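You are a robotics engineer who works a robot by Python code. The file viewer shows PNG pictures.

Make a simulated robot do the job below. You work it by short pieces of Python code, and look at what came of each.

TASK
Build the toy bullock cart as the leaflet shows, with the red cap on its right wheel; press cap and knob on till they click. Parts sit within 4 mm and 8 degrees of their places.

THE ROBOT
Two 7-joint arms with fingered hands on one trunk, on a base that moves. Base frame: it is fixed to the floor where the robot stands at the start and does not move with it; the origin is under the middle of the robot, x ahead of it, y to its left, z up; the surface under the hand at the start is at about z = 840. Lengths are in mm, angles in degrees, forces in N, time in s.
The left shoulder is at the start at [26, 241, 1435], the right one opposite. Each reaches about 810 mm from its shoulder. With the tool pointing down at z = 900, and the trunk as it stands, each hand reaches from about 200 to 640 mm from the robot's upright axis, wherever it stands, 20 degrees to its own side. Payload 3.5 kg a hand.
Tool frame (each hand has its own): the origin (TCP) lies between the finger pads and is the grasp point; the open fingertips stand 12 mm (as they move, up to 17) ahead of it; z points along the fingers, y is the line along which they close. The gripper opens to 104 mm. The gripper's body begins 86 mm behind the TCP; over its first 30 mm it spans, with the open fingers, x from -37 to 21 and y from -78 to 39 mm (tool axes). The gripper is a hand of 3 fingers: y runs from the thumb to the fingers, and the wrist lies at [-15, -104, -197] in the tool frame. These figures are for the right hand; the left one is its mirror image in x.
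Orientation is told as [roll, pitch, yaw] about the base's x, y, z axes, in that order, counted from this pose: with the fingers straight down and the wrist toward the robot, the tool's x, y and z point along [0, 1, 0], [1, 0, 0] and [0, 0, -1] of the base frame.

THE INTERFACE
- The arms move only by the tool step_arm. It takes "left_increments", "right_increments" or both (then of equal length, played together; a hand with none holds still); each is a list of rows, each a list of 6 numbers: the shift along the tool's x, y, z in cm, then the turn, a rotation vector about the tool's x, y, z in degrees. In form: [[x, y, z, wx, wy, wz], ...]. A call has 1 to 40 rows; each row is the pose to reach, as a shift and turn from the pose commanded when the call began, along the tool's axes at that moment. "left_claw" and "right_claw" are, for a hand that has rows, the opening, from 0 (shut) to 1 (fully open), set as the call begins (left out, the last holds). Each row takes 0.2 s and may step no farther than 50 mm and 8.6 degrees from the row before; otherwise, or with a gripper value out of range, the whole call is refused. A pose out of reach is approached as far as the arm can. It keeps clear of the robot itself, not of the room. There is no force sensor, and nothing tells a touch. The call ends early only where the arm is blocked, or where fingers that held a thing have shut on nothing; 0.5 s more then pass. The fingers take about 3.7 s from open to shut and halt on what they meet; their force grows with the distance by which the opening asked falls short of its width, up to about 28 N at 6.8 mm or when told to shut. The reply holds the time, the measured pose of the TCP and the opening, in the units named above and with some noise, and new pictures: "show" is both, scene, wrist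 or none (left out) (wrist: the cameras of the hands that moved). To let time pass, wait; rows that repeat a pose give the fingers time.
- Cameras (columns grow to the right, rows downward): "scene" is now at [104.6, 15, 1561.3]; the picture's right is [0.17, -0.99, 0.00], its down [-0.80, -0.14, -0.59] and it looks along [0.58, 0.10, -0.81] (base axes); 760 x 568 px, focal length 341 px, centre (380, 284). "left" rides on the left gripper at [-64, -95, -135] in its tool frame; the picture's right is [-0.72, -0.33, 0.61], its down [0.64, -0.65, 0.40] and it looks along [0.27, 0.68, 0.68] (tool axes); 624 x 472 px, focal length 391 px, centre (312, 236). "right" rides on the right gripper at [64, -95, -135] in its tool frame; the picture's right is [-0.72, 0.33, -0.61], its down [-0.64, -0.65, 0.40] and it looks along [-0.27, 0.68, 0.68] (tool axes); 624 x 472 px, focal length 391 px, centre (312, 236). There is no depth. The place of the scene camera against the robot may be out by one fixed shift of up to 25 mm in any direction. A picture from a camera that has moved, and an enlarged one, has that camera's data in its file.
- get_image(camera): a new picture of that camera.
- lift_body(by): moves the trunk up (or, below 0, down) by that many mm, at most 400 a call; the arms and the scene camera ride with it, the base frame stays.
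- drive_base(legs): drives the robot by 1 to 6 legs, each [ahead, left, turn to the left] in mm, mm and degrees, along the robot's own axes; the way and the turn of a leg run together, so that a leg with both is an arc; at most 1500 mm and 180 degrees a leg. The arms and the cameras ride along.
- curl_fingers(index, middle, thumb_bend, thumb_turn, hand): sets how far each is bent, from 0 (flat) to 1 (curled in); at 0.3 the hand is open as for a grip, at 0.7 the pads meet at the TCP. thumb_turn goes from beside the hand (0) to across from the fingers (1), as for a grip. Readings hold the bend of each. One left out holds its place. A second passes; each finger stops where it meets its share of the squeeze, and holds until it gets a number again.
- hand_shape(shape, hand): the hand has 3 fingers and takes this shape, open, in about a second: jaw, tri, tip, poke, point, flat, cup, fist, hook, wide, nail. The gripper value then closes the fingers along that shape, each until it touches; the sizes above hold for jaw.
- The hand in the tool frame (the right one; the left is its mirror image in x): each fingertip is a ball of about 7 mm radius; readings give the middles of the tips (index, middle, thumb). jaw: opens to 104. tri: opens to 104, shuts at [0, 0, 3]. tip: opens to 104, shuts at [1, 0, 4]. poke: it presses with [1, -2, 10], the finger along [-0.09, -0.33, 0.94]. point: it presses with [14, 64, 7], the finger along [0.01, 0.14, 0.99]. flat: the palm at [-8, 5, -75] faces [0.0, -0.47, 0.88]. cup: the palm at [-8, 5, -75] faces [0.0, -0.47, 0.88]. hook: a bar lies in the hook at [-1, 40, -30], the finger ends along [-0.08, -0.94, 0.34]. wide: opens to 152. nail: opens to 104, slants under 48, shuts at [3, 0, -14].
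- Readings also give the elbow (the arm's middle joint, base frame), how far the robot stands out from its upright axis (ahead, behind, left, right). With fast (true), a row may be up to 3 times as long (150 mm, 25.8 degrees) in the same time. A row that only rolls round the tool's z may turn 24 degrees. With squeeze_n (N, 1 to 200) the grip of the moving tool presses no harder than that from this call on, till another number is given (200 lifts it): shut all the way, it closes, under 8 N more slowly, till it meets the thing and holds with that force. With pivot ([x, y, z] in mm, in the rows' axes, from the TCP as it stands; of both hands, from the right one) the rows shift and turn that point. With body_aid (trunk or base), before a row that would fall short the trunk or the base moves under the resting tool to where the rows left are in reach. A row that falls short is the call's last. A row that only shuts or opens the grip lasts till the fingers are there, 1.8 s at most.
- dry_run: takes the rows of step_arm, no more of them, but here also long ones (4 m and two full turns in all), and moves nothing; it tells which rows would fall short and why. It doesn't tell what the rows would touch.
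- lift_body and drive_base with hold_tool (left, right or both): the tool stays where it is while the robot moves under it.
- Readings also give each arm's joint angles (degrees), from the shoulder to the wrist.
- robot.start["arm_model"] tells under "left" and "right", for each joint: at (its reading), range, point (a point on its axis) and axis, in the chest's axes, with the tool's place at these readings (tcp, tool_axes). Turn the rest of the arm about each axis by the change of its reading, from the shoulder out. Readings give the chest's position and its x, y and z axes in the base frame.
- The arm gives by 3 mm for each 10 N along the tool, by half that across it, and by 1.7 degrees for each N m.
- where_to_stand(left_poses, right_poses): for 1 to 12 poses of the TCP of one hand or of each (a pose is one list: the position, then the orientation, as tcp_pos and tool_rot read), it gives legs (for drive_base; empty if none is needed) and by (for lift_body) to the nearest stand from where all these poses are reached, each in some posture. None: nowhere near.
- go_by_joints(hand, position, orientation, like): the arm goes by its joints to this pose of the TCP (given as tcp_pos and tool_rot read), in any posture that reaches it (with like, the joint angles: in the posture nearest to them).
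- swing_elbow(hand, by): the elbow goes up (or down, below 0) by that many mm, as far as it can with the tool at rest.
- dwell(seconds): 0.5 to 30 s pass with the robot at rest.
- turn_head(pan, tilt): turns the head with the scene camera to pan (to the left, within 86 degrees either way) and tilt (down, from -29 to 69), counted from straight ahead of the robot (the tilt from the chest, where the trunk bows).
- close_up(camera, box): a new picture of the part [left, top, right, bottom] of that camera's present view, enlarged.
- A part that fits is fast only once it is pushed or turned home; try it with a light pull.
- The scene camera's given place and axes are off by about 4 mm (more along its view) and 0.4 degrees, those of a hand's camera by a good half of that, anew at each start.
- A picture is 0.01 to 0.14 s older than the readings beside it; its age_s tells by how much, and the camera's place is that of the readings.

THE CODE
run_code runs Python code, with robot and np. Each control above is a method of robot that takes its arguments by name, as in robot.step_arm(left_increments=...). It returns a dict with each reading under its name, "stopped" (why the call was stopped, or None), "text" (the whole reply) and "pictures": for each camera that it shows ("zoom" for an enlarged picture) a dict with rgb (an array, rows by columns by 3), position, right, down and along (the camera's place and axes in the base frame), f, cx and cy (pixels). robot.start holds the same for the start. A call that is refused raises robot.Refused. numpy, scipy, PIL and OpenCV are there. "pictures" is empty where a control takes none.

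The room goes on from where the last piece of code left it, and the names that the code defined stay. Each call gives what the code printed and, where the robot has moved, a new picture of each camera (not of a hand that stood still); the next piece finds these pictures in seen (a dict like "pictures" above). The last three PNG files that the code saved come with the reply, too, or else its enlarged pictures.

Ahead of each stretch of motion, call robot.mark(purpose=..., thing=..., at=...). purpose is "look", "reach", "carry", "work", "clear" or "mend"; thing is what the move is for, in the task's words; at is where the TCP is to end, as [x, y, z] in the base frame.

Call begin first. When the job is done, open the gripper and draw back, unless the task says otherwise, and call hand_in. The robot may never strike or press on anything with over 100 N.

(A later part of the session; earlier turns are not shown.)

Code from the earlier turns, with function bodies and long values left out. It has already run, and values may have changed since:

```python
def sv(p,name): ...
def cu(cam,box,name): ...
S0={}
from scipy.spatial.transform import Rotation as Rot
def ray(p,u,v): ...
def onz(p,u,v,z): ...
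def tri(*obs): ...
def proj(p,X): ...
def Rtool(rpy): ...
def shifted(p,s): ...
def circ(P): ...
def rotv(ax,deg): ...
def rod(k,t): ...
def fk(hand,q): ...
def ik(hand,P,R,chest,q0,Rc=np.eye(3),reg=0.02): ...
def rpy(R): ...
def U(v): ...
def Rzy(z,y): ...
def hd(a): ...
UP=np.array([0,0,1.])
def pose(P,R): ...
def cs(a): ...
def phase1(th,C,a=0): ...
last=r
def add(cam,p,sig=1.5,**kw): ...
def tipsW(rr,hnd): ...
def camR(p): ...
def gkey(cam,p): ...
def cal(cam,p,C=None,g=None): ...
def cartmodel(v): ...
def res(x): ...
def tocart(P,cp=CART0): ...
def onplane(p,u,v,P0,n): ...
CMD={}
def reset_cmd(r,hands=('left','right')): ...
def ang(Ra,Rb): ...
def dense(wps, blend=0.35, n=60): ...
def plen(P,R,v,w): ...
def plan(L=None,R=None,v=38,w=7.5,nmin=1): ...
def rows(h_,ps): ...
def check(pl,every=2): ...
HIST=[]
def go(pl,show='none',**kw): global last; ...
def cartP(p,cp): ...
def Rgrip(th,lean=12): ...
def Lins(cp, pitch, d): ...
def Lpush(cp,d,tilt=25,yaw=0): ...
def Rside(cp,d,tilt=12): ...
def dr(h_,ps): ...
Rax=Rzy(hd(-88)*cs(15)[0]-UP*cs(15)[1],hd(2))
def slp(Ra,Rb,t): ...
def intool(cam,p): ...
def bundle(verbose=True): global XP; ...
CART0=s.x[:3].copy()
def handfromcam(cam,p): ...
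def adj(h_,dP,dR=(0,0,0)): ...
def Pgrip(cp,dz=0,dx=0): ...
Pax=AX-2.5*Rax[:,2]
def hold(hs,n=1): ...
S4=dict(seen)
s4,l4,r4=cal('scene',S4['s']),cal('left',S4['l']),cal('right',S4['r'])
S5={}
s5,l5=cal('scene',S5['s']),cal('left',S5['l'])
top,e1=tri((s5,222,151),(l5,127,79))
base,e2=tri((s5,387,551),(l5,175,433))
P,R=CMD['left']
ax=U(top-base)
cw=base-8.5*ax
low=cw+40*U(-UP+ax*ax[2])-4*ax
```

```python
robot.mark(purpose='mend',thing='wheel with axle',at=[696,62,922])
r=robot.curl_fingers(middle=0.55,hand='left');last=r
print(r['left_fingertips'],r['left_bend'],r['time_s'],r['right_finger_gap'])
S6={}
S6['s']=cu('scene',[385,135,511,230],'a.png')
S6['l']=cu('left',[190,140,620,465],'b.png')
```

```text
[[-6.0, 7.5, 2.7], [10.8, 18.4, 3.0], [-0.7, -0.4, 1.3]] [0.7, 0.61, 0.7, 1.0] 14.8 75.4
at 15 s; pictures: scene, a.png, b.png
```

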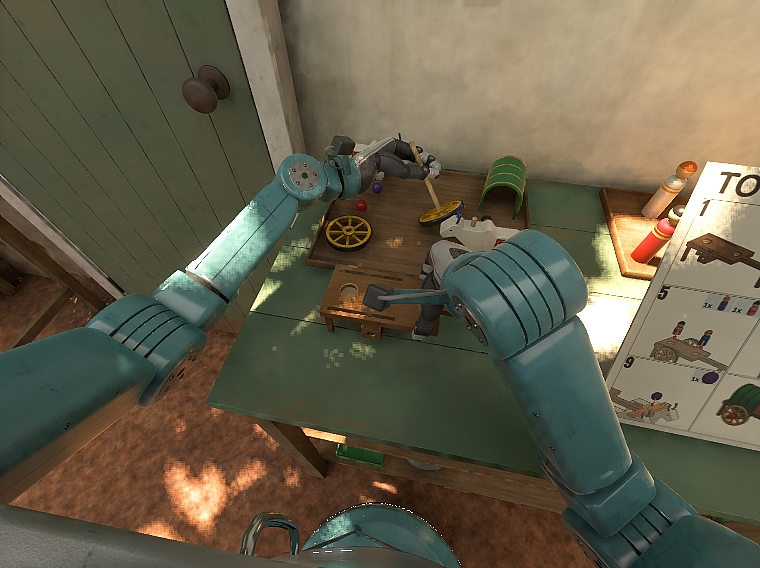

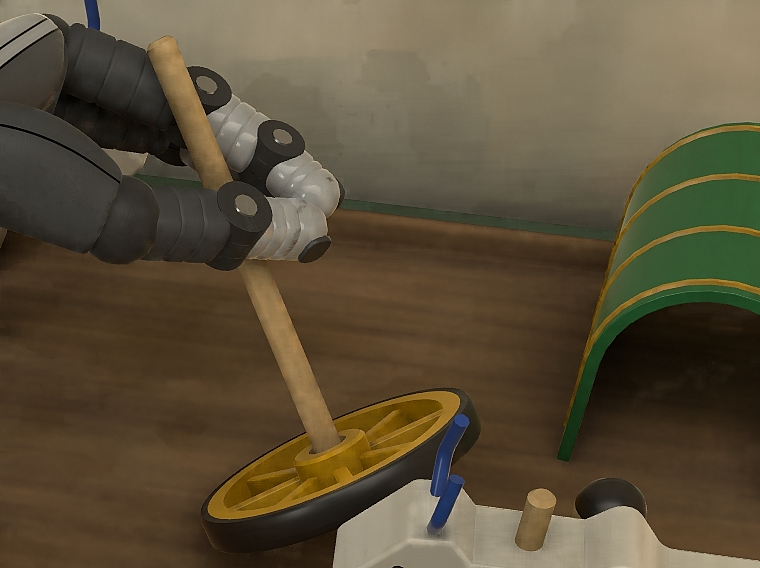

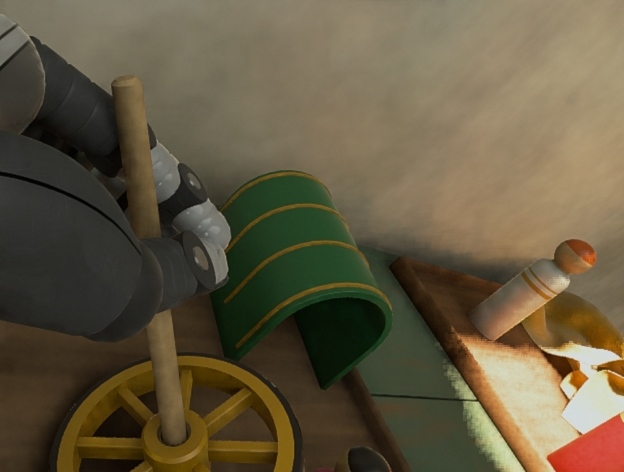

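```python
Rax2=Rzy(hd(-100)*cs(3)[0]-UP*cs(3)[1],hd(-10))
P,R=CMD['left']
r=go(plan(L=[(P+[-12,-16,0],slp(R,Rax2,.35))],v=9))
S6['s']=cu('scene',[385,135,511,230],'a.png')
S6['l']=cu('left',[190,140,620,465],'b.png')
```

```text
!! left joints allow a turn about the tool's z of: [40.0, -90.0]
left cmd [719.8  88.8 937.6] err [-2.3  1.4  0.2] [-0.  -0.2  0.2] gap 0.1 tips [[-6.0, 7.5, 2.7], [12.0, 27.2, 3.8], [1.4, 0.0, 1.3]] q [ 47.   9. -26.  66.  88. -38.  18.] elb [356.4, 372.4, 946.7]
right cmd [489.8  98.9 903.7] err [ 1.9 -0.7  1.4] [-0.1  0.1 -0.3] gap 75.4 
t 16.0 chest [129.8, 98.8, 1171.3]
at 16 s; pictures: scene, left, a.png, b.png
```

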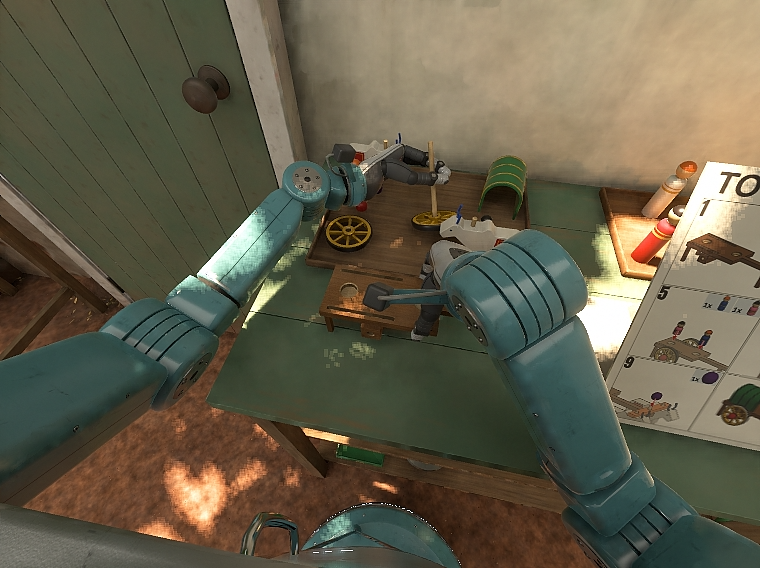

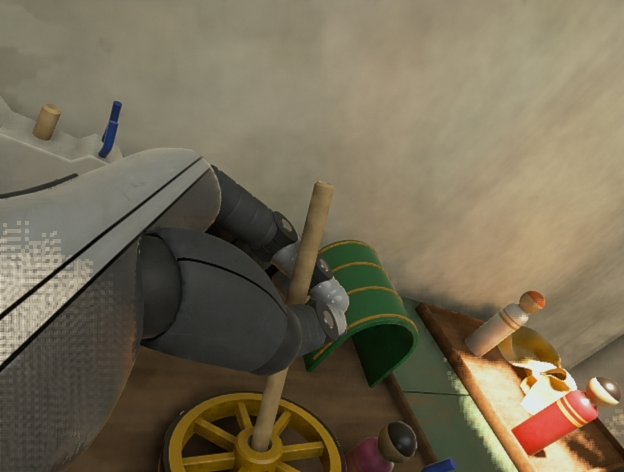

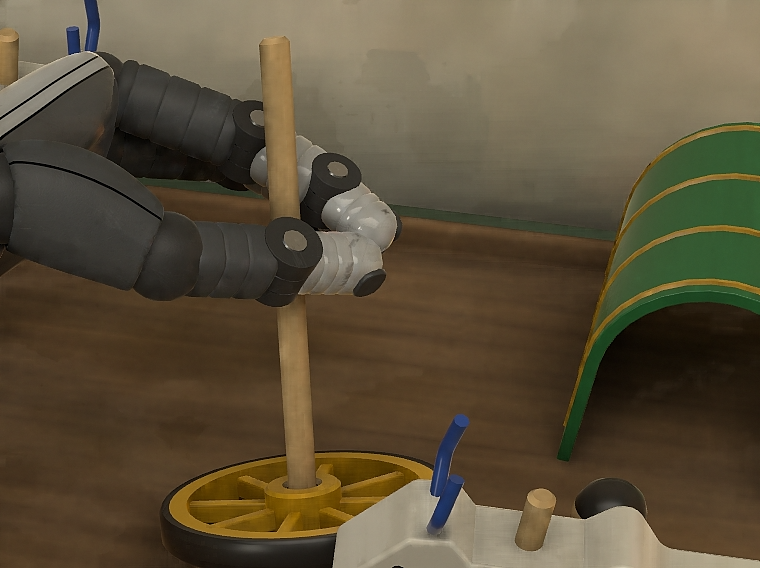

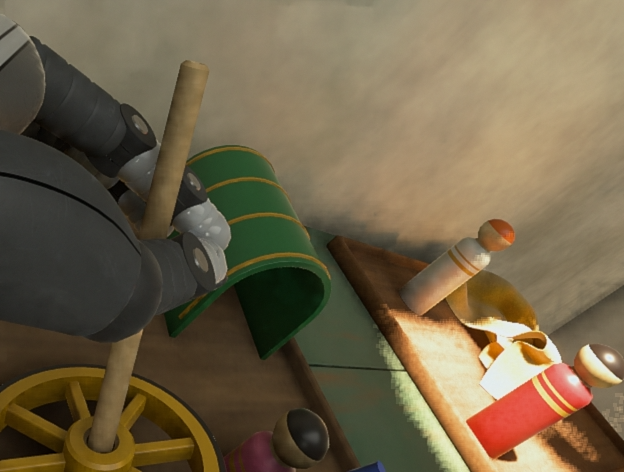

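```python
s5,l5=cal('scene',S6['s']),cal('left',S6['l'])
top,e1=tri((s5,274,42),(l5,194,66));base,e2=tri((s5,301,483),(l5,100,442));print(top,e1,base,e2,np.linalg.norm(top-base))
P,R=CMD['left'];ax=U(top-base);cw=base-8.5*ax;low=cw+40*U(-UP+ax*ax[2])-4*ax
land=low-40*U([ax[0],ax[1],0]);print(100*ax,'wheel centre',cw,'low',low,'land',land)
t_,b_=R.T@(top-P),R.T@(base-P);print(b_+(t_-b_)*b_[0]/(b_[0]-t_[0]))
print('pass head',tri((l5,301,437),(cal('scene',S0['can']),287,368),(cal('right',S0['canr']),125,296)))
```

```text
[746.3 117.8 983. ] [0.6, 0.6] [697.4  93.3 875.6] [0.1, 0.1] 120.50094197518744
[40.6 20.3 89.1] wheel centre [694.   91.5 868. ] low [724.2 106.7 846.3] land [688.5  88.8 846.3]
[  0.    6.8 -20.1]
pass head (array([686.4,   7.8, 886.8]), [0.3, 0.6, 0.7])
at 16 s; pictures: none, as the robot has not moved
```

```python
Pt=np.array([689.5,89.5,924])-Rax2@[0,5,-16]
pl=plan(L=[(Pt,Rax2)],v=9);check(pl,4)
r=go(pl)
S6['s']=cu('scene',[385,150,511,245],'a.png')
S6['l']=cu('left',[190,140,620,465],'b.png')
```

```text
left 7 rows
   3 [696.3  80.  928.7] q [ 45   7 -23  63  96 -44   8] 0.0 elb [347. 363. 939.] wr [617. 289. 935.]
   6 [681.8  74.6 923.2] q [ 44   5 -21  61 100 -47   3] 0.0 elb [342. 356. 935.] wr [613. 288. 918.]
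every row is in reach
left fingertips at the last pose, as now bent (base frame): [[687.0, 70.0, 928.0], [706.0, 67.0, 912.0], [680.0, 74.0, 922.0]]
!! left joints allow a turn about the tool's z of: [30.0, -90.0]
left cmd [681.8  74.6 923.2] err [-1.3 -0.2 -1.4] [ 0.1  0.2 -0. ] gap 0.1 tips [[-6.0, 7.5, 2.7], [12.0, 27.2, 3.8], [1.4, 0.0, 1.3]] q [ 43.   5. -21.  62. 100. -47.   4.] elb [338.4, 353.5, 933.7]
right cmd [489.8  98.9 903.7] err [ 2.  -0.7  1.3] [-0.  -0.1 -0.3] gap 74.9 
t 17.8 chest [129.9, 98.8, 1171.3]
at 18 s; pictures: scene, left, a.png, b.png
```

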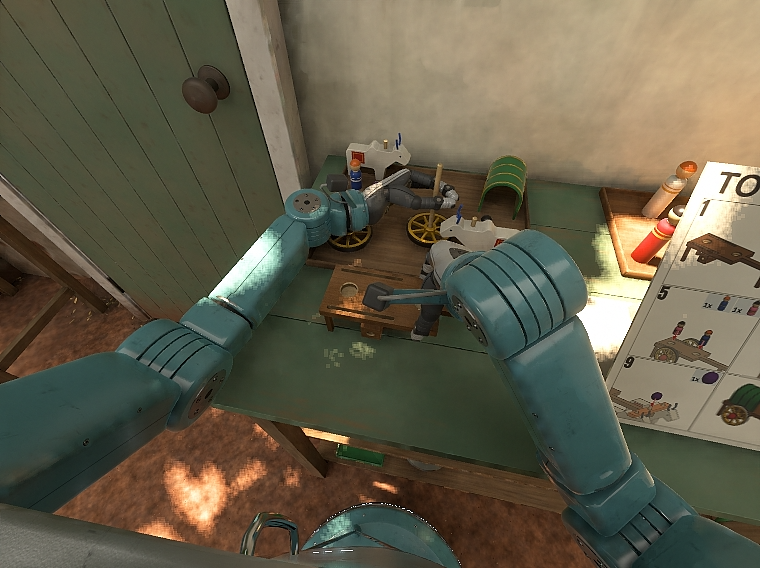

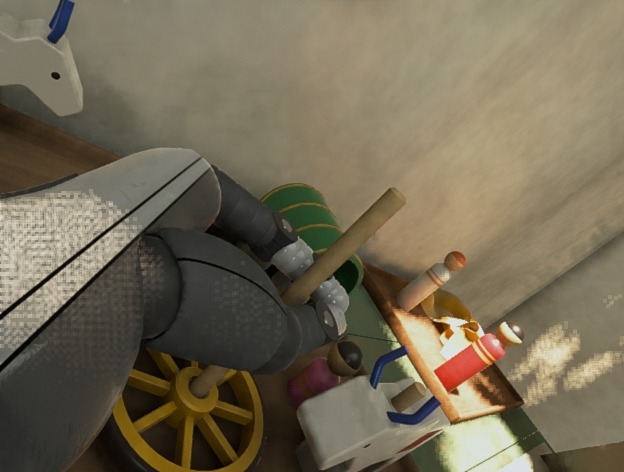

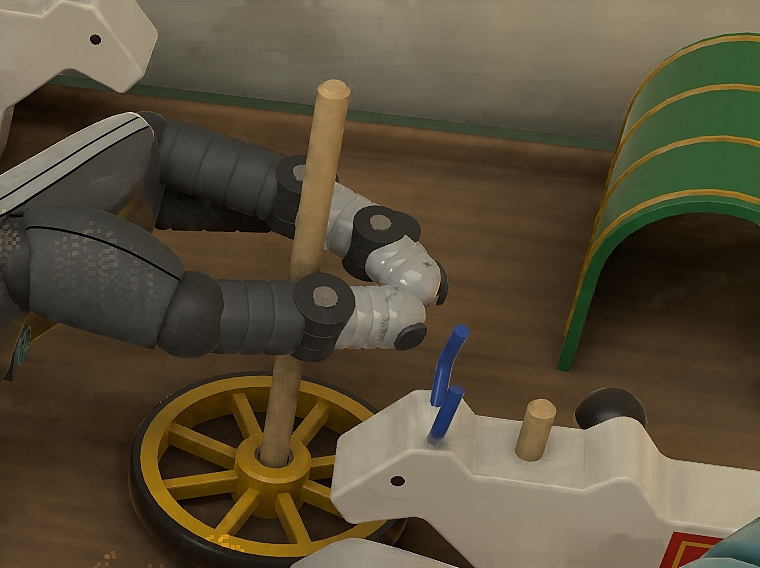

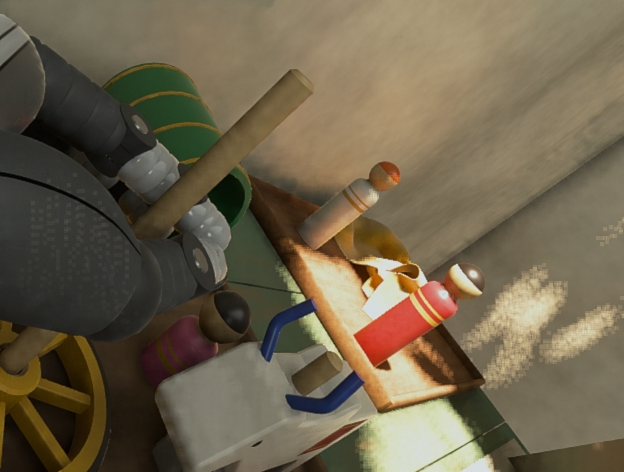

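```python
s5,l5=cal('scene',S6['s']),cal('left',S6['l'])
top,e1=tri((s5,334,87),(l5,301,81));base,e2=tri((s5,273,457),(l5,14,361));print(top,e1,base,e2)
adj('left',[-1.5,0,0])
print(np.mean([h_[4] for h_ in HIST if h_[1]=='left'][1:],axis=0))
AX=np.r_[(top[:2]+base[:2])/2,921.]
Pax=AX-3.7*Rax2[:,2]
robot.mark(purpose='mend',thing='wheel with axle',at=Pax.tolist())
P,R=CMD['left']
r=go(plan(L=[(P+[1,3,0],Rax2),(Pax,Rax2)],v=7),left_claw=0.16)
S6['s']=cu('scene',[385,150,511,245],'a.png')
S6['l']=cu('left',[240,170,480,352],'b.png')
S6['r']=cu('right',[260,0,480,166],'c.png')
for k,cam in (('s','scene'),('l','left'),('r','right')): print([proj(cal(cam,S6[k]),t) for t in tipsW(last,'left')],proj(cal(cam,S6[k]),AX))
```

```text
[690.1  98.5 981.5] [0.2, 0.2] [685.3  98.5 861.6] [0.7, 0.7]
[-1.8  0.1  0.2]
!! left joints allow a turn about the tool's z of: [30.0, -90.0]
left cmd [688.3 102.2 921.2] err [-0.8  1.5 -0.2] [ 0.1  0.2 -0. ] gap 15.9 tips [[-6.7, 15.0, 3.9], [10.5, 15.7, 4.2], [0.2, -16.0, 2.5]] q [ 44.   7. -19.  59. 102. -51.   2.] elb [346.6, 370.8, 936.0]
right cmd [489.8  98.9 903.7] err [ 2.  -0.7  1.3] [-0.  -0.1 -0.3] gap 74.6 
t 19.3 chest [129.9, 98.9, 1171.3]
[array([313.9, 237.4]), array([303.9, 285.8]), array([276.4, 327.2])] [301.4 288.7]
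[array([251.4, 315.9]), array([181.9, 370.3]), array([286.8, 486.8])] [257.8 401.8]
[array([376. , 211.9]), array([338.4, 260.1]), array([322. , 266.5])] [349.7 249.9]
at 19 s; pictures: scene, left, a.png, b.png, c.png
```

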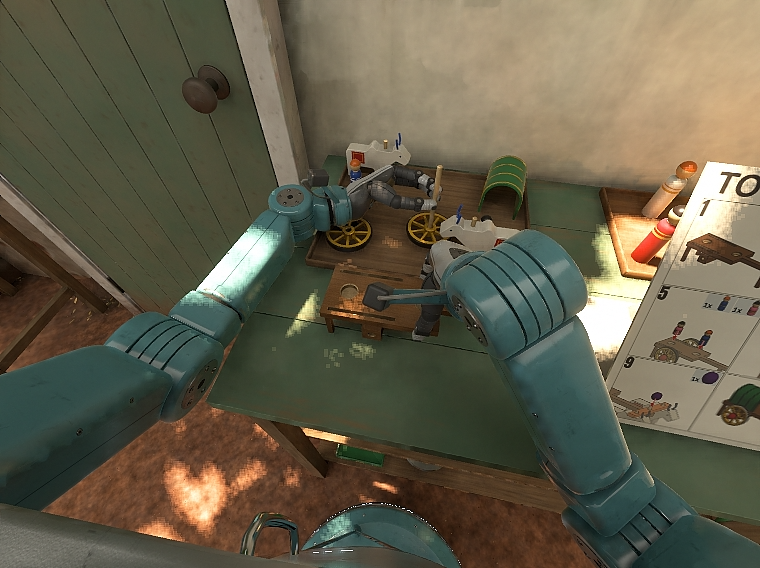

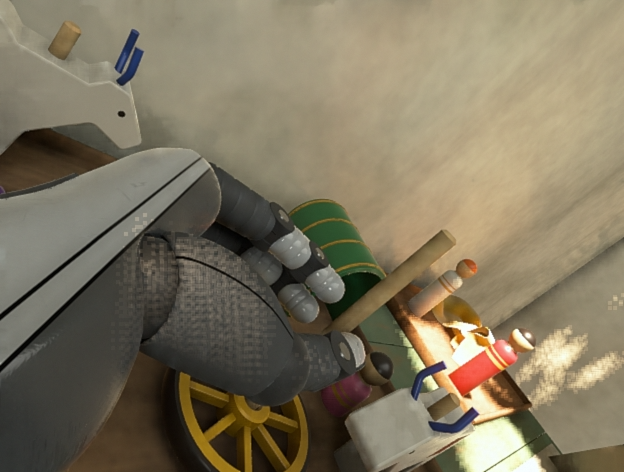

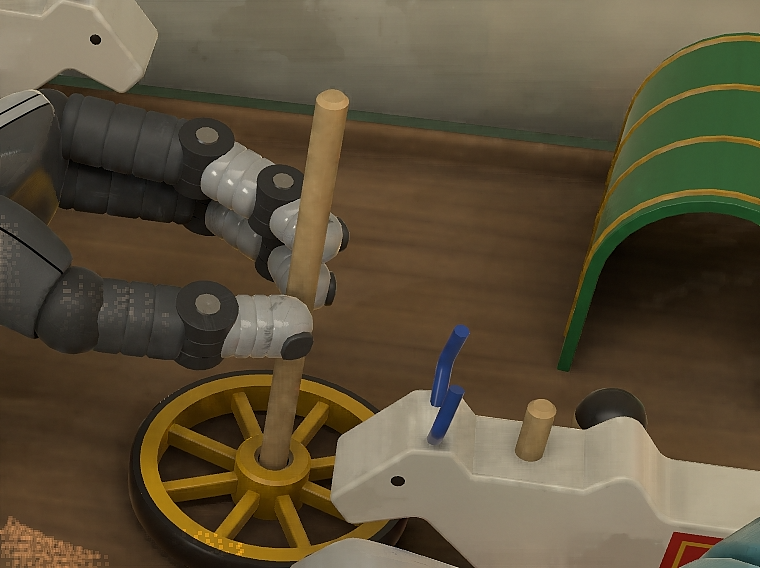

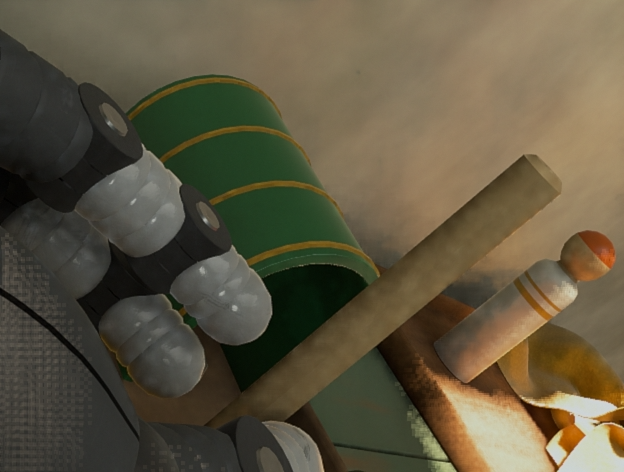

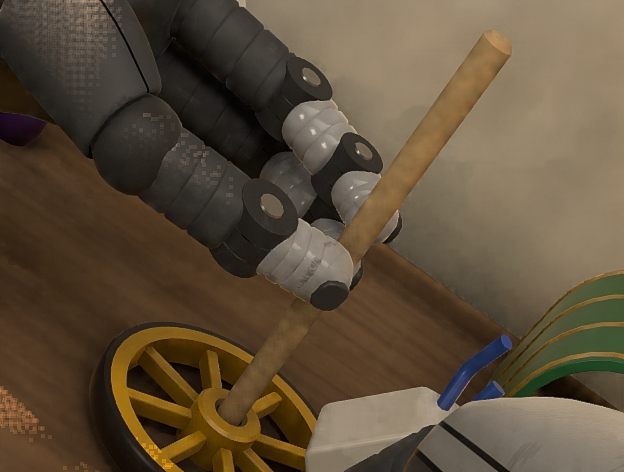

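```python
def calT(cam,p): return cal(cam,intool(cam,p),None,np.zeros(6))
def calH(cam,p,PR=None):
    # hand camera placed by the commanded pose
    P,R=CMD[cam] if PR is None else PR;q=calT(cam,p);q=dict(q)
    q['position']=P+R@q['position']
    for k in ('right','down','along'): q[k]=R@q[k]
    return q
lT=calT('left',S6['l']);print([proj(lT,t) for t in last['left_fingertips']])
Pc,Rc_=handfromcam('left',S6['l']);print('cam-derived err',Pc-CMD['left'][0],np.degrees(Rot.from_matrix(Rc_@CMD['left'][1].T).as_rotvec()))
adj('right',[1.3,-.5,.8],[0,0,-.2])
s5,l5,r5=cal('scene',S6['s']),calH('left',S6['l']),calH('right',S6['r'])
P,R=CMD['left'];tw=[P+R@np.array(t) for t in last['left_fingertips']]
print([proj(s5,t) for t in tw],[proj(r5,t) for t in tw])
top,e1=tri((s5,332,97),(l5,546,173),(r5,497,43));base,e2=tri((s5,273,458),(r5,231,411));print(top,e1,base,e2)
print('tool',R.T@(top-P),R.T@(base-P),R.T@(np.r_[top[:2],921]-P))
print('index',R.T@(tri((s5,316,234),(l5,232,307),(r5,372,214))[0]-P),'thumb',R.T@(tri((s5,282,326),(r5,321,273),(l5,277,472))[0]-P))
```

```text
[array([238.4, 305.8]), array([169.7, 359.8]), array([271.5, 473.9])]
cam-derived err [ 2.1  2.1 -1.1] [ 0.2  0.1 -0. ]
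[array([319.9, 235.4]), array([309.8, 283.7]), array([282.5, 325.4])] [array([379.3, 213.9]), array([341.8, 262. ]), array([324.9, 268.8])]
[683.2  99.  982.5] [0.9, 0.7, 1.4] [682.9  99.  862.8] [0.2, 0.2]
tool [-61.5  -4.5   0.8] [58.1 -4.8  7.1] [-0.  -4.5  4. ]
index [-5.9 15.1  2.7] thumb [  0.2 -16.6   2.6]
at 19 s; pictures: none, as the robot has not moved
```

```python
P,R=CMD['left']
r=go({'left':[(P+R@[0,-4.5,1.2],R)]*2})
r=go(hold(['left']),left_claw=0,squeeze_n=7)
S6['s']=cu('scene',[385,150,511,245],'a.png')
S6['l']=cu('left',[240,170,480,352],'b.png')
```

```text
!! left joints allow a turn about the tool's z of: [30.0, -90.0]
left cmd [683.7 101.8 921.1] err [-1.1  1.3  0.6] [ 0.2  0.2 -0.1] gap 15.9 tips [[-6.7, 15.0, 3.9], [10.5, 15.7, 4.2], [0.2, -16.0, 2.5]] q [ 43.   8. -19.  61. 102. -50.   3.] elb [340.1, 368.1, 935.4]
right cmd [491.1  98.4 904.5] err [ 0.6 -0.1  0.6] [ 0.  -0.  -0.1] gap 74.6 
t 19.9 chest [129.8, 98.8, 1171.3]
!! left joints allow a turn about the tool's z of: [30.0, -90.0]
left cmd [683.7 101.8 921.1] err [-1.1  1.2  0.5] [ 0.2  0.2 -0. ] gap 3.4 tips [[-6.2, 9.2, 3.5], [11.1, 9.5, 4.6], [-0.2, -8.8, 2.8]] q [ 43.   8. -19.  61. 102. -50.   3.] elb [340.1, 368.1, 935.4]
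right cmd [491.1  98.4 904.5] err [ 0.7 -0.2  0.6] [ 0.  -0.  -0.1] gap 74.6 
t 21.1 chest [129.8, 98.8, 1171.3]
at 21 s; pictures: scene, left, a.png, b.png
```

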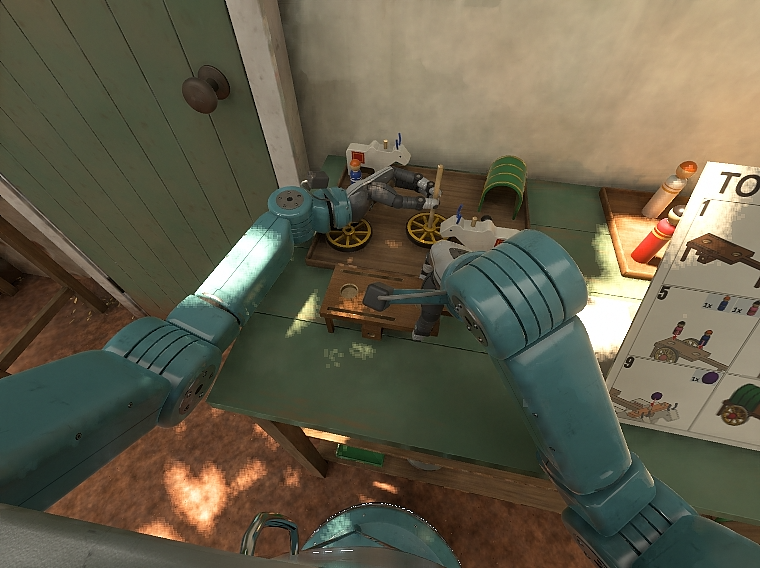

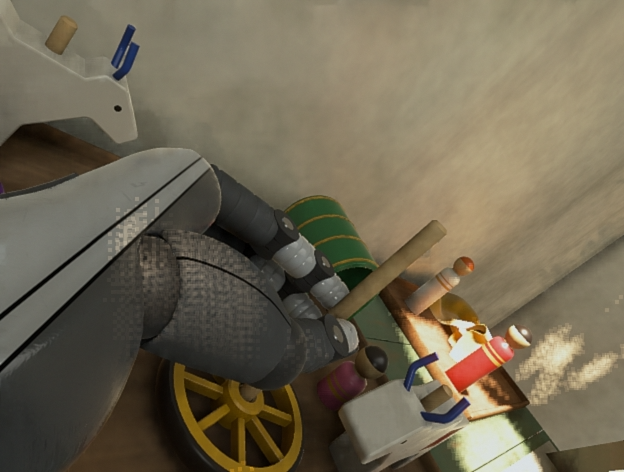

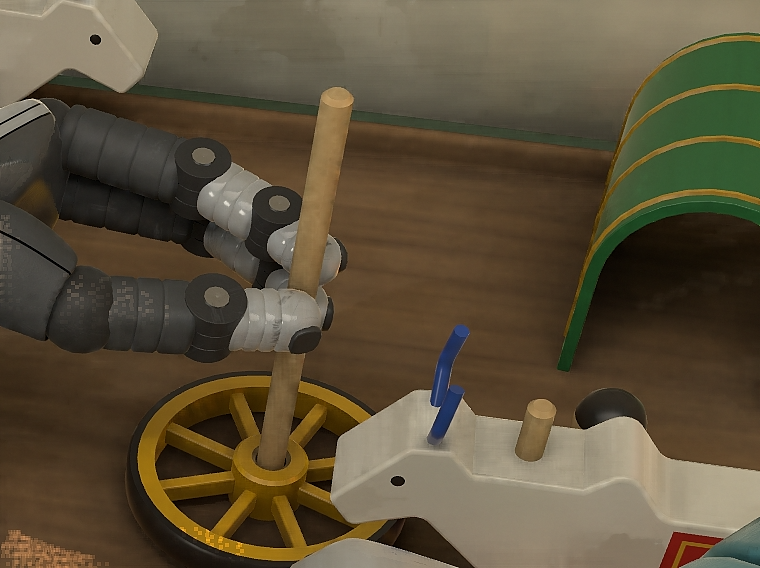

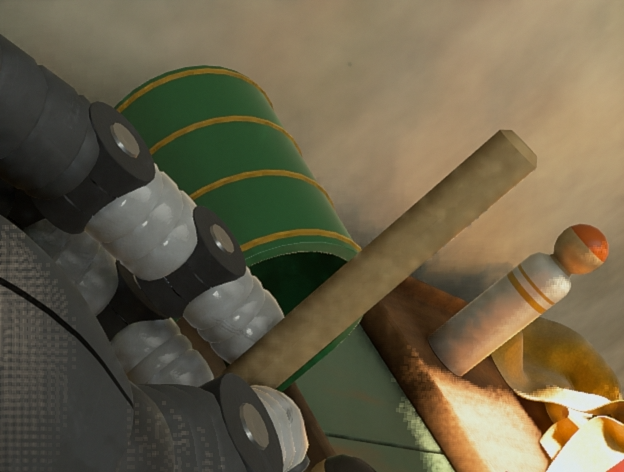

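```python
robot.mark(purpose='carry',thing='wheel with axle',at=[515,290,886])
P,R=CMD['left']
r=go(plan(L=[(P+[12,16,12],R),(P+[5,60,45],R)],v=18))
S6['l']=cu('left',[240,170,480,352],'b.png')
S6['r']=cu('right',[190,180,470,450],'c.png')
S6['s']=cu('scene',[370,270,470,360],'a.png')
print(last['right_fingertips'])
```

```text
!! left joints allow a turn about the tool's z of: [40.0, -90.0]
left cmd [688.7 161.8 966.1] err [ 0.6  1.5 -0.4] [ 0.2  0.2 -0. ] gap 2.8 tips [[-6.2, 9.2, 3.5], [11.2, 8.9, 3.7], [-0.2, -8.8, 2.8]] q [ 45.  15. -17.  67. 102. -55.  11.] elb [343.3, 411.0, 945.1]
right cmd [491.1  98.4 904.5] err [ 0.6 -0.2  0.5] [-0.1  0.  -0.1] gap 74.5 
t 22.7 chest [129.8, 98.8, 1171.3]
[[5.5, 43.9, 4.3], [-10.7, 44.7, 4.7], [1.1, -44.9, 2.8]]
at 23 s; pictures: scene, left, b.png, c.png, a.png
```

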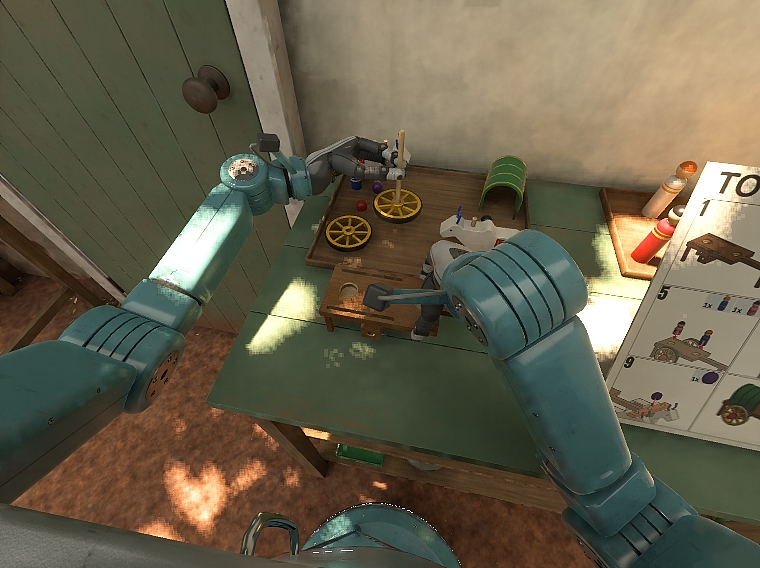

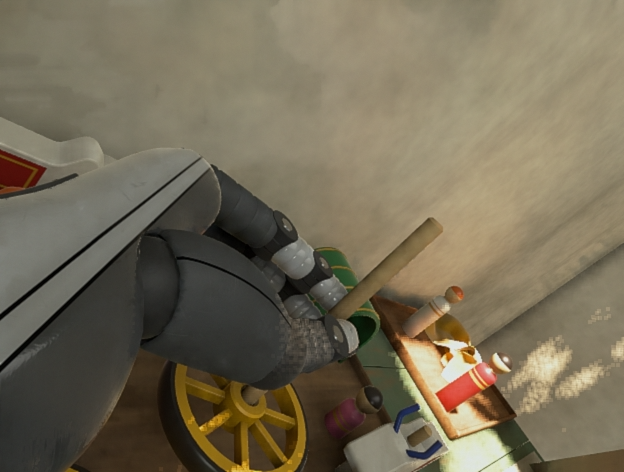

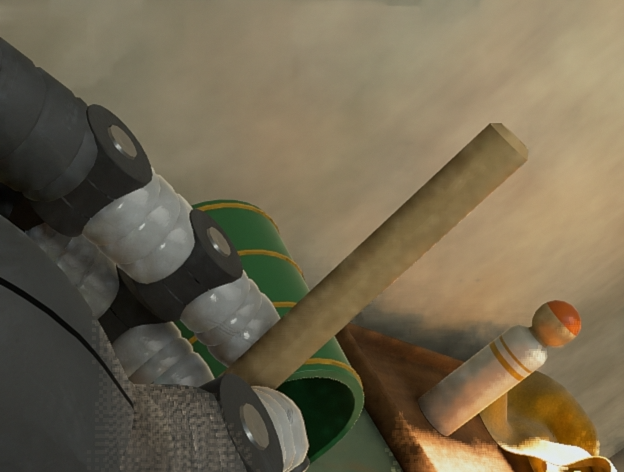

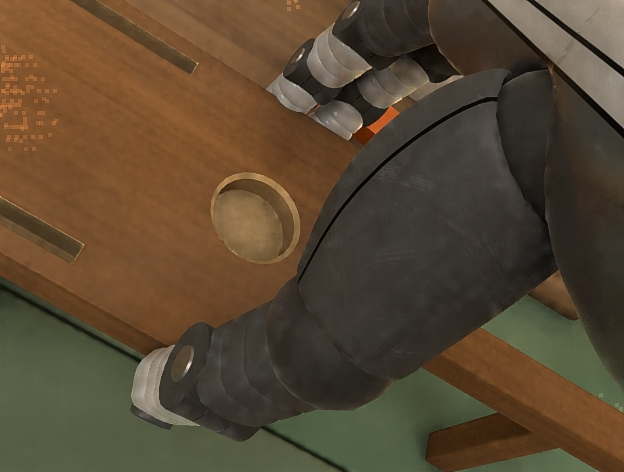

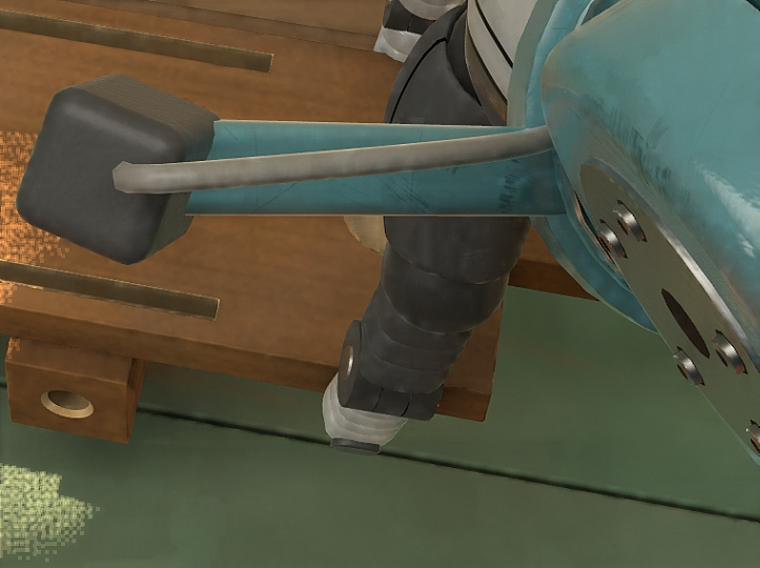

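```python
def align(vt,ut,vw,uw):
    # rotation taking tool vector vt to world vw, with ut as near uw as possible
    return Rzy(vw,uw)@Rzy(vt,ut).T
TIP=np.array([-61.5,1,-.5]);ADIR=U([-1,0.01,-.06])
def Lins(cp,gap,hz=42.5,pitch=15,dx=0):
    fw=hd(cp[2]);lf=hd(cp[2]+90);c_,s_=cs(pitch)
    R=align(ADIR,[0,1,0],-lf,fw*c_+UP*s_)
    return cartP([dx,47+gap,hz],cp)-R@TIP,R
CP1=np.array([480,158,-14.])
Pe,Re=Lins(CP1,12,55)
R0=CMD['left'][1]
Lw=[([600,300,960],slp(R0,Re,.12)),([535,320,945],slp(R0,Re,.5)),(Pe,Re)]
def Rw_(cp,dz,b=.35): return (Pgrip(cp,dz),Rgrip(cp[2]),b)
Rw=[Rw_(CART0,18),Rw_([462,185,-57],28),Rw_([445,212,-32],28),Rw_([478,163,-15],24),Rw_(CP1,2.5)]
pl=plan(L=Lw,R=Rw,w=8);check(pl,3)
for (Pl,Rl),(Pr,Rr) in zip(pl['left'],pl['right']):
    T=Rr@Rgrip(CART0[2]).T;f_=lambda p:Pr+T@(cartP(p,CART0)-Pgrip(CART0))
    print('tip',f_([214,0,54]),'prop',f_([171,0,0]),'block',f_([0,47,42]),'axtip',Pl+Rl@TIP,'wheel',Pl+Rl@(TIP-129*ADIR))
```

```text
left 16 rows
   2 [640.3 237.2 962.8] q [ 35  27 -12  82 104 -58  14] 0.0 elb [293. 471. 936.] wr [570. 449. 976.]
   5 [579.4 306.3 955.2] q [ 22  41  -5 100 100 -58  15] 0.0 elb [229. 537. 952.] wr [ 500.  506. 1016.]
   8 [540.6 314.8 943.6] q [ 13  51  -2 120  80 -54  25] 0.0 elb [192. 572. 979.] wr [ 443.  478. 1061.]
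   11 [522.1 298.6 922.6] q [ 14  49  -9 135  47 -64  37] 0.0 elb [195. 564. 970.] wr [ 401.  407. 1076.]
   14 [509.7 278.  901. ] q [ 19  41 -27 143  15 -80  37] 0.0 elb [215. 526. 939.] wr [ 366.  327. 1065.]
   15 [508.  275.1 898. ] q [ 20  39 -30 143  11 -83  36] 1.2 elb [219. 519. 934.] wr [ 363.  316. 1062.]
right 16 rows
   2 [491.9 109.8 925. ] q [  34   -2  -41  127    3 -110   41] 0.0 elb [ 295. -115.  904.] wr [ 397.   39. 1115.]
   5 [494.9 126.  929.6] q [  37   -1  -38  123   17 -105   29] 0.0 elb [ 311. -120.  913.] wr [ 425.   30. 1119.]
   8 [497.1 151.  931.7] q [  41   -2  -36  115   30 -101   16] 0.0 elb [ 330. -115.  926.] wr [ 459.   39. 1121.]
   11 [505.6 171.6 931. ] q [ 47  -4 -36 103  42 -98   1] 0.0 elb [ 352. -106.  946.] wr [ 502.   53. 1121.]
   14 [539.9 144.7 916.6] q [ 53  -2 -32  88  54 -97 -20] 0.0 elb [ 375. -118.  967.] wr [ 568.   30. 1106.]
   15 [541.  142.8 906.2] q [ 52  -1 -32  88  54 -96 -22] 0.0 elb [ 372. -120.  964.] wr [ 570.   28. 1096.]
every row is in reach
left fingertips at the last pose, as now bent (base frame): [[515.0, 267.0, 896.0], [519.0, 283.0, 897.0], [499.0, 277.0, 893.0]]
right fingertips at the last pose, as now bent (base frame): [[544.0, 187.0, 903.0], [560.0, 184.0, 899.0], [527.0, 99.0, 902.0]]
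tip [481.7 -51.8 908. ] prop [484.1  -8.8 854. ] block [540.6 159.2 896. ] axtip [ 679.1  172.8 1026.8] wheel [678.5 174.6 897.9]
tip [497.7 -46.5 913.1] prop [495.7  -3.6 859.1] block [535.1 169.4 901.1] axtip [ 658.9  200.6 1025.3] wheel [660.1 207.4 896.5]
tip [513.8 -39.8 915.3] prop [507.6   2.8 861.3] block [529.3 178.8 903.3] axtip [ 638.7  228.4 1023.6] wheel [641.7 240.2 895.2]
tip [529.8 -31.5 916.8] prop [519.3  10.2 862.8] block [523.1 187.5 904.8] axtip [ 618.1  255.6 1021.7] wheel [623.1 273.1 894. ]
tip [545.4 -21.8 918.4] prop [530.8  18.7 864.4] block [516.7 195.4 906.4] axtip [ 593.3  276.8 1017.5] wheel [602.3 306.3 892.2]
tip [560.4 -10.2 919.9] prop [541.8  28.6 865.9] block [510.  203.  907.9] axtip [ 572.7  281.9 1011.3] wheel [586.7 326.7 891.2]
tip [574.7   3.9 921. ] prop [552.3  40.5 867. ] block [503.  210.9 909. ] axtip [ 556.4  279.6 1004.3] wheel [575.  339.  891.3]
tip [588.   20.6 921.8] prop [562.   54.8 867.8] block [495.9 219.4 909.8] axtip [540.8 277.1 996.1] wheel [563.4 350.2 892.2]
tip [600.2  40.5 922. ] prop [570.9  71.9 868. ] block [488.5 229.  910. ] axtip [528.5 271.7 985.8] wheel [554.5 357.2 892.8]
tip [611.3  62.2 922. ] prop [579.   90.5 868. ] block [481.2 238.4 910. ] axtip [519.3 263.6 973.5] wheel [548.  360.2 892.9]
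tip [622.7  82.6 921.9] prop [587.6 107.5 867.9] block [475.4 244.8 909.9] axtip [512.6 253.7 959.5] wheel [543.4 359.7 892.8]
tip [637.   97.  921.3] prop [599.6 118.2 867.3] block [474.1 243.5 909.3] axtip [507.5 243.  944.4] wheel [539.7 356.7 892.7]
tip [656.  102.3 920.1] prop [616.7 119.6 866.1] block [479.2 231.7 908.1] axtip [502.9 233.1 929. ] wheel [535.6 352.7 893.1]
tip [675.2 105.6 918.1] prop [634.4 118.9 864.1] block [486.3 216.5 906.1] axtip [498.7 224.3 913.2] wheel [531.1 347.6 893.9]
tip [686.2 106.9 906.8] prop [644.6 117.6 852.8] block [490.8 205.9 894.8] axtip [495.7 218.1 901.1] wheel [527.4 343.  894.6]
tip [687.6 106.2 896.5] prop [645.9 116.6 842.5] block [491.4 203.6 884.5] axtip [494.3 215.2 895. ] wheel [525.5 340.4 895. ]
at 23 s; pictures: scene
```

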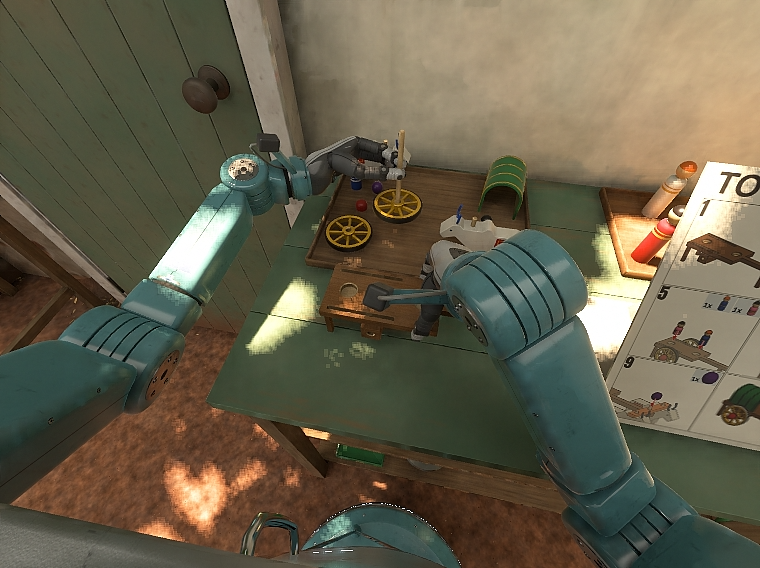

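```python
def merge(a,b,delay=(0,0)):
    out={}
    for pl_,d in zip((a,b),delay):
        for h_,ps in pl_.items(): out[h_]=[CMD[h_]]*d+list(ps)
    N=max(len(p) for p in out.values())
    return {h_:ps+[ps[-1]]*(N-len(ps)) for h_,ps in out.items()}
CP1=np.array([490,160,-14.])
Pe,Re=Lins(CP1,10,52,pitch=6)
Lw=[([610,300,962],slp(R0,Re,.08)),([550,328,945],slp(R0,Re,.5)),(Pe,Re)]
Rw=[Rw_(CART0,18),Rw_([458,194,-57],28),Rw_([428,231,-35],28),Rw_([446,213,-24],28),Rw_([487,164,-14.5],20),Rw_(CP1,2.3)]
pl=merge(plan(L=Lw,w=7,v=28),plan(R=Rw,w=7.5,v=22));check(pl,4)
for (Pl,Rl),(Pr,Rr) in zip(pl['left'],pl['right']):
    T=Rr@Rgrip(CART0[2]).T;f_=lambda p:Pr+T@(cartP(p,CART0)-Pgrip(CART0))
    print('tip',f_([214,0,54]),'prop',f_([171,0,0]),'block',f_([0,47,42]),'axtip',Pl+Rl@TIP,'wheel',Pl+Rl@(TIP-129*ADIR))
```

```text
left 19 rows
   3 [642.3 243.2 963.7] q [ 36  27 -12  80 105 -59  13] 0.0 elb [296. 470. 937.] wr [574. 456. 973.]
   7 [585.9 311.2 955.2] q [ 26  42  -6  97 100 -61  16] 0.0 elb [242. 538. 959.] wr [ 513.  512. 1022.]
   11 [548.9 319.5 939.3] q [ 21  53  -8 117  78 -60  27] 0.0 elb [217. 577. 992.] wr [ 462.  472. 1078.]
   15 [528.2 292.  911. ] q [ 28  48 -24 133  42 -76  40] 0.0 elb [243. 557. 980.] wr [ 421.  371. 1091.]
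   18 [518.  275.1 895.1] q [ 33  42 -37 137  23 -90  40] 0.0 elb [268. 527. 962.] wr [ 398.  309. 1081.]
right 19 rows
   3 [491.2 123.4 927.5] q [  35   -2  -40  125   10 -107   36] 0.0 elb [ 303. -115.  908.] wr [ 408.   39. 1117.]
   7 [484.4 174.2 931.7] q [  42   -4  -39  113   30 -100   16] 0.0 elb [ 330. -101.  928.] wr [ 453.   60. 1121.]
   11 [525.8 167.7 927.7] q [ 52  -4 -34  93  50 -97 -12] 0.0 elb [ 370. -105.  963.] wr [ 544.   51. 1117.]
   15 [551.  144.8 906. ] q [ 53  -2 -32  84  54 -96 -23] 0.0 elb [ 377. -117.  970.] wr [ 580.   30. 1096.]
   18 [551.  144.8 906. ] q [ 53  -2 -32  84  54 -96 -23] 0.0 elb [ 377. -117.  970.] wr [ 580.   30. 1096.]
every row is in reach
left fingertips at the last pose, as now bent (base frame): [[525.0, 267.0, 892.0], [529.0, 283.0, 893.0], [509.0, 277.0, 891.0]]
right fingertips at the last pose, as now bent (base frame): [[554.0, 189.0, 902.0], [570.0, 186.0, 899.0], [537.0, 101.0, 902.0]]
tip [480.6 -52.1 905.4] prop [483.4  -9.2 851.4] block [541.2 158.4 893.4] axtip [ 682.4  169.9 1027.2] wheel [681.3 170.5 898.2]
tip [498.4 -44.3 913.4] prop [496.1  -1.4 859.4] block [533.8 171.9 901.4] axtip [ 668.8  191.9 1026.4] wheel [668.4 195.2 897.5]
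tip [517.8 -33.7 915.8] prop [510.1   8.6 861.8] block [525.7 185.2 903.8] axtip [ 655.2  214.  1025.6] wheel [655.6 219.8 896.7]
tip [536.8 -20.7 917.8] prop [523.8  20.3 863.8] block [517.1 197.5 905.8] axtip [ 641.6  236.  1024.8] wheel [642.7 244.5 896.1]
tip [554.9  -5.1 919.7] prop [536.8  33.9 865.7] block [507.8 208.9 907.7] axtip [ 627.6  257.5 1023.7] wheel [629.6 269.4 895.3]
tip [571.   14.6 921.2] prop [548.2  51.1 867.2] block [497.4 221.  909.2] axtip [ 611.3  275.7 1021.3] wheel [615.4 295.3 893.9]
tip [584.2  39.6 922. ] prop [557.   72.9 868. ] block [485.2 235.1 910. ] axtip [ 593.6  285.7 1016.6] wheel [601.3 318.8 892.2]
tip [594.   70.1 922. ] prop [562.8  99.7 868. ] block [471.2 251.5 910. ] axtip [ 580.4  285.9 1010.9] wheel [591.8 332.9 891.4]
tip [604.5  99.7 922. ] prop [569.8 125.2 868. ] block [459.7 264.2 910. ] axtip [ 568.2  284.7 1004.5] wheel [583.1 344.8 891.4]
tip [624.6 117.5 922. ] prop [587.  138.4 868. ] block [460.3 262.5 910. ] axtip [556.4 283.3 997.2] wheel [574.6 355.8 892.1]
tip [649.  122.7 920.7] prop [609.4 139.4 866.7] block [470.1 249.1 908.7] axtip [546.2 279.2 988.1] wheel [567.4 363.  892.4]
tip [668.5 118.  918. ] prop [627.9 132.1 864. ] block [481.9 232.8 906. ] axtip [537.6 272.6 977.4] wheel [561.5 366.6 892.4]
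tip [686.8 112.5 914.4] prop [645.5 124.3 860.4] block [493.8 216.3 902.4] axtip [530.5 263.8 965.2] wheel [556.6 366.9 892.1]
tip [696.1 109.2 904.2] prop [654.4 119.8 850.2] block [500.2 207.3 892.2] axtip [524.6 253.4 951.7] wheel [552.6 364.  891.5]
tip [697.6 108.2 896.3] prop [655.9 118.6 842.3] block [501.4 205.6 884.3] axtip [519.3 243.  937.6] wheel [548.8 359.6 891.1]
tip [697.6 108.2 896.3] prop [655.9 118.6 842.3] block [501.4 205.6 884.3] axtip [514.1 233.3 923.3] wheel [544.7 354.5 891.2]
tip [697.6 108.2 896.3] prop [655.9 118.6 842.3] block [501.4 205.6 884.3] axtip [509.2 224.5 908.8] wheel [540.3 348.5 891.5]
tip [697.6 108.2 896.3] prop [655.9 118.6 842.3] block [501.4 205.6 884.3] axtip [505.6 218.3 897.6] wheel [536.8 343.3 891.8]
tip [697.6 108.2 896.3] prop [655.9 118.6 842.3] block [501.4 205.6 884.3] axtip [503.8 215.3 892. ] wheel [535.  340.5 892. ]
at 23 s; pictures: scene
```

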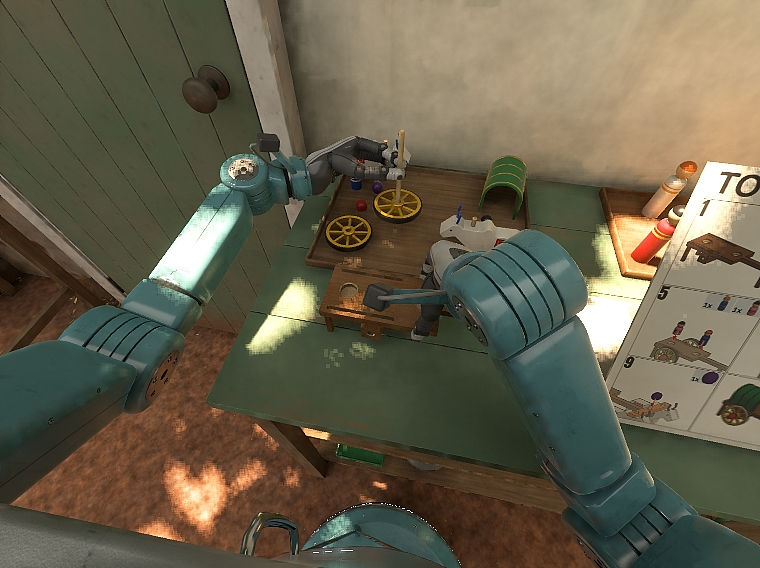

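```python
robot.mark(purpose='carry',thing='cart body and wheel with axle',at=Pe.tolist())
r=go(pl)
S7={}
S7['l']=cu('left',[240,130,600,402],'b.png')
S7['r']=cu('right',[0,50,420,368],'c.png')
S7['s']=cu('scene',[260,240,440,375],'a.png')
```

```text
!! left joints allow a turn about the tool's z of: [240.0, -30.0]
!! right joints allow a turn about the tool's z of: [160.0, -60.0]
left cmd [518.  275.1 895.1] err [-1.  -0.2  0.1] [ 0.2 -0.1 -0.2] gap 3.2 tips [[-6.2, 9.2, 3.5], [11.2, 8.9, 3.7], [-0.2, -8.8, 2.8]] q [ 36.  44. -40. 138.  24. -89.  43.] elb [275.7, 533.9, 972.1]
right cmd [551.  144.8 906. ] err [-0.8  0.4  0.8] [ 0.4 -0.2 -0.1] gap 74.5 tips [[5.5, 43.9, 4.3], [-10.7, 44.7, 4.7], [-0.1, -44.5, 2.6]] q [ 64.  11. -52.  85.  72. -80. -15.] elb [405.8, -172.2, 1007.9]
t 27.0 chest [129.8, 98.8, 1170.6]
at 27 s; pictures: scene, right, left, b.png, c.png, a.png
```

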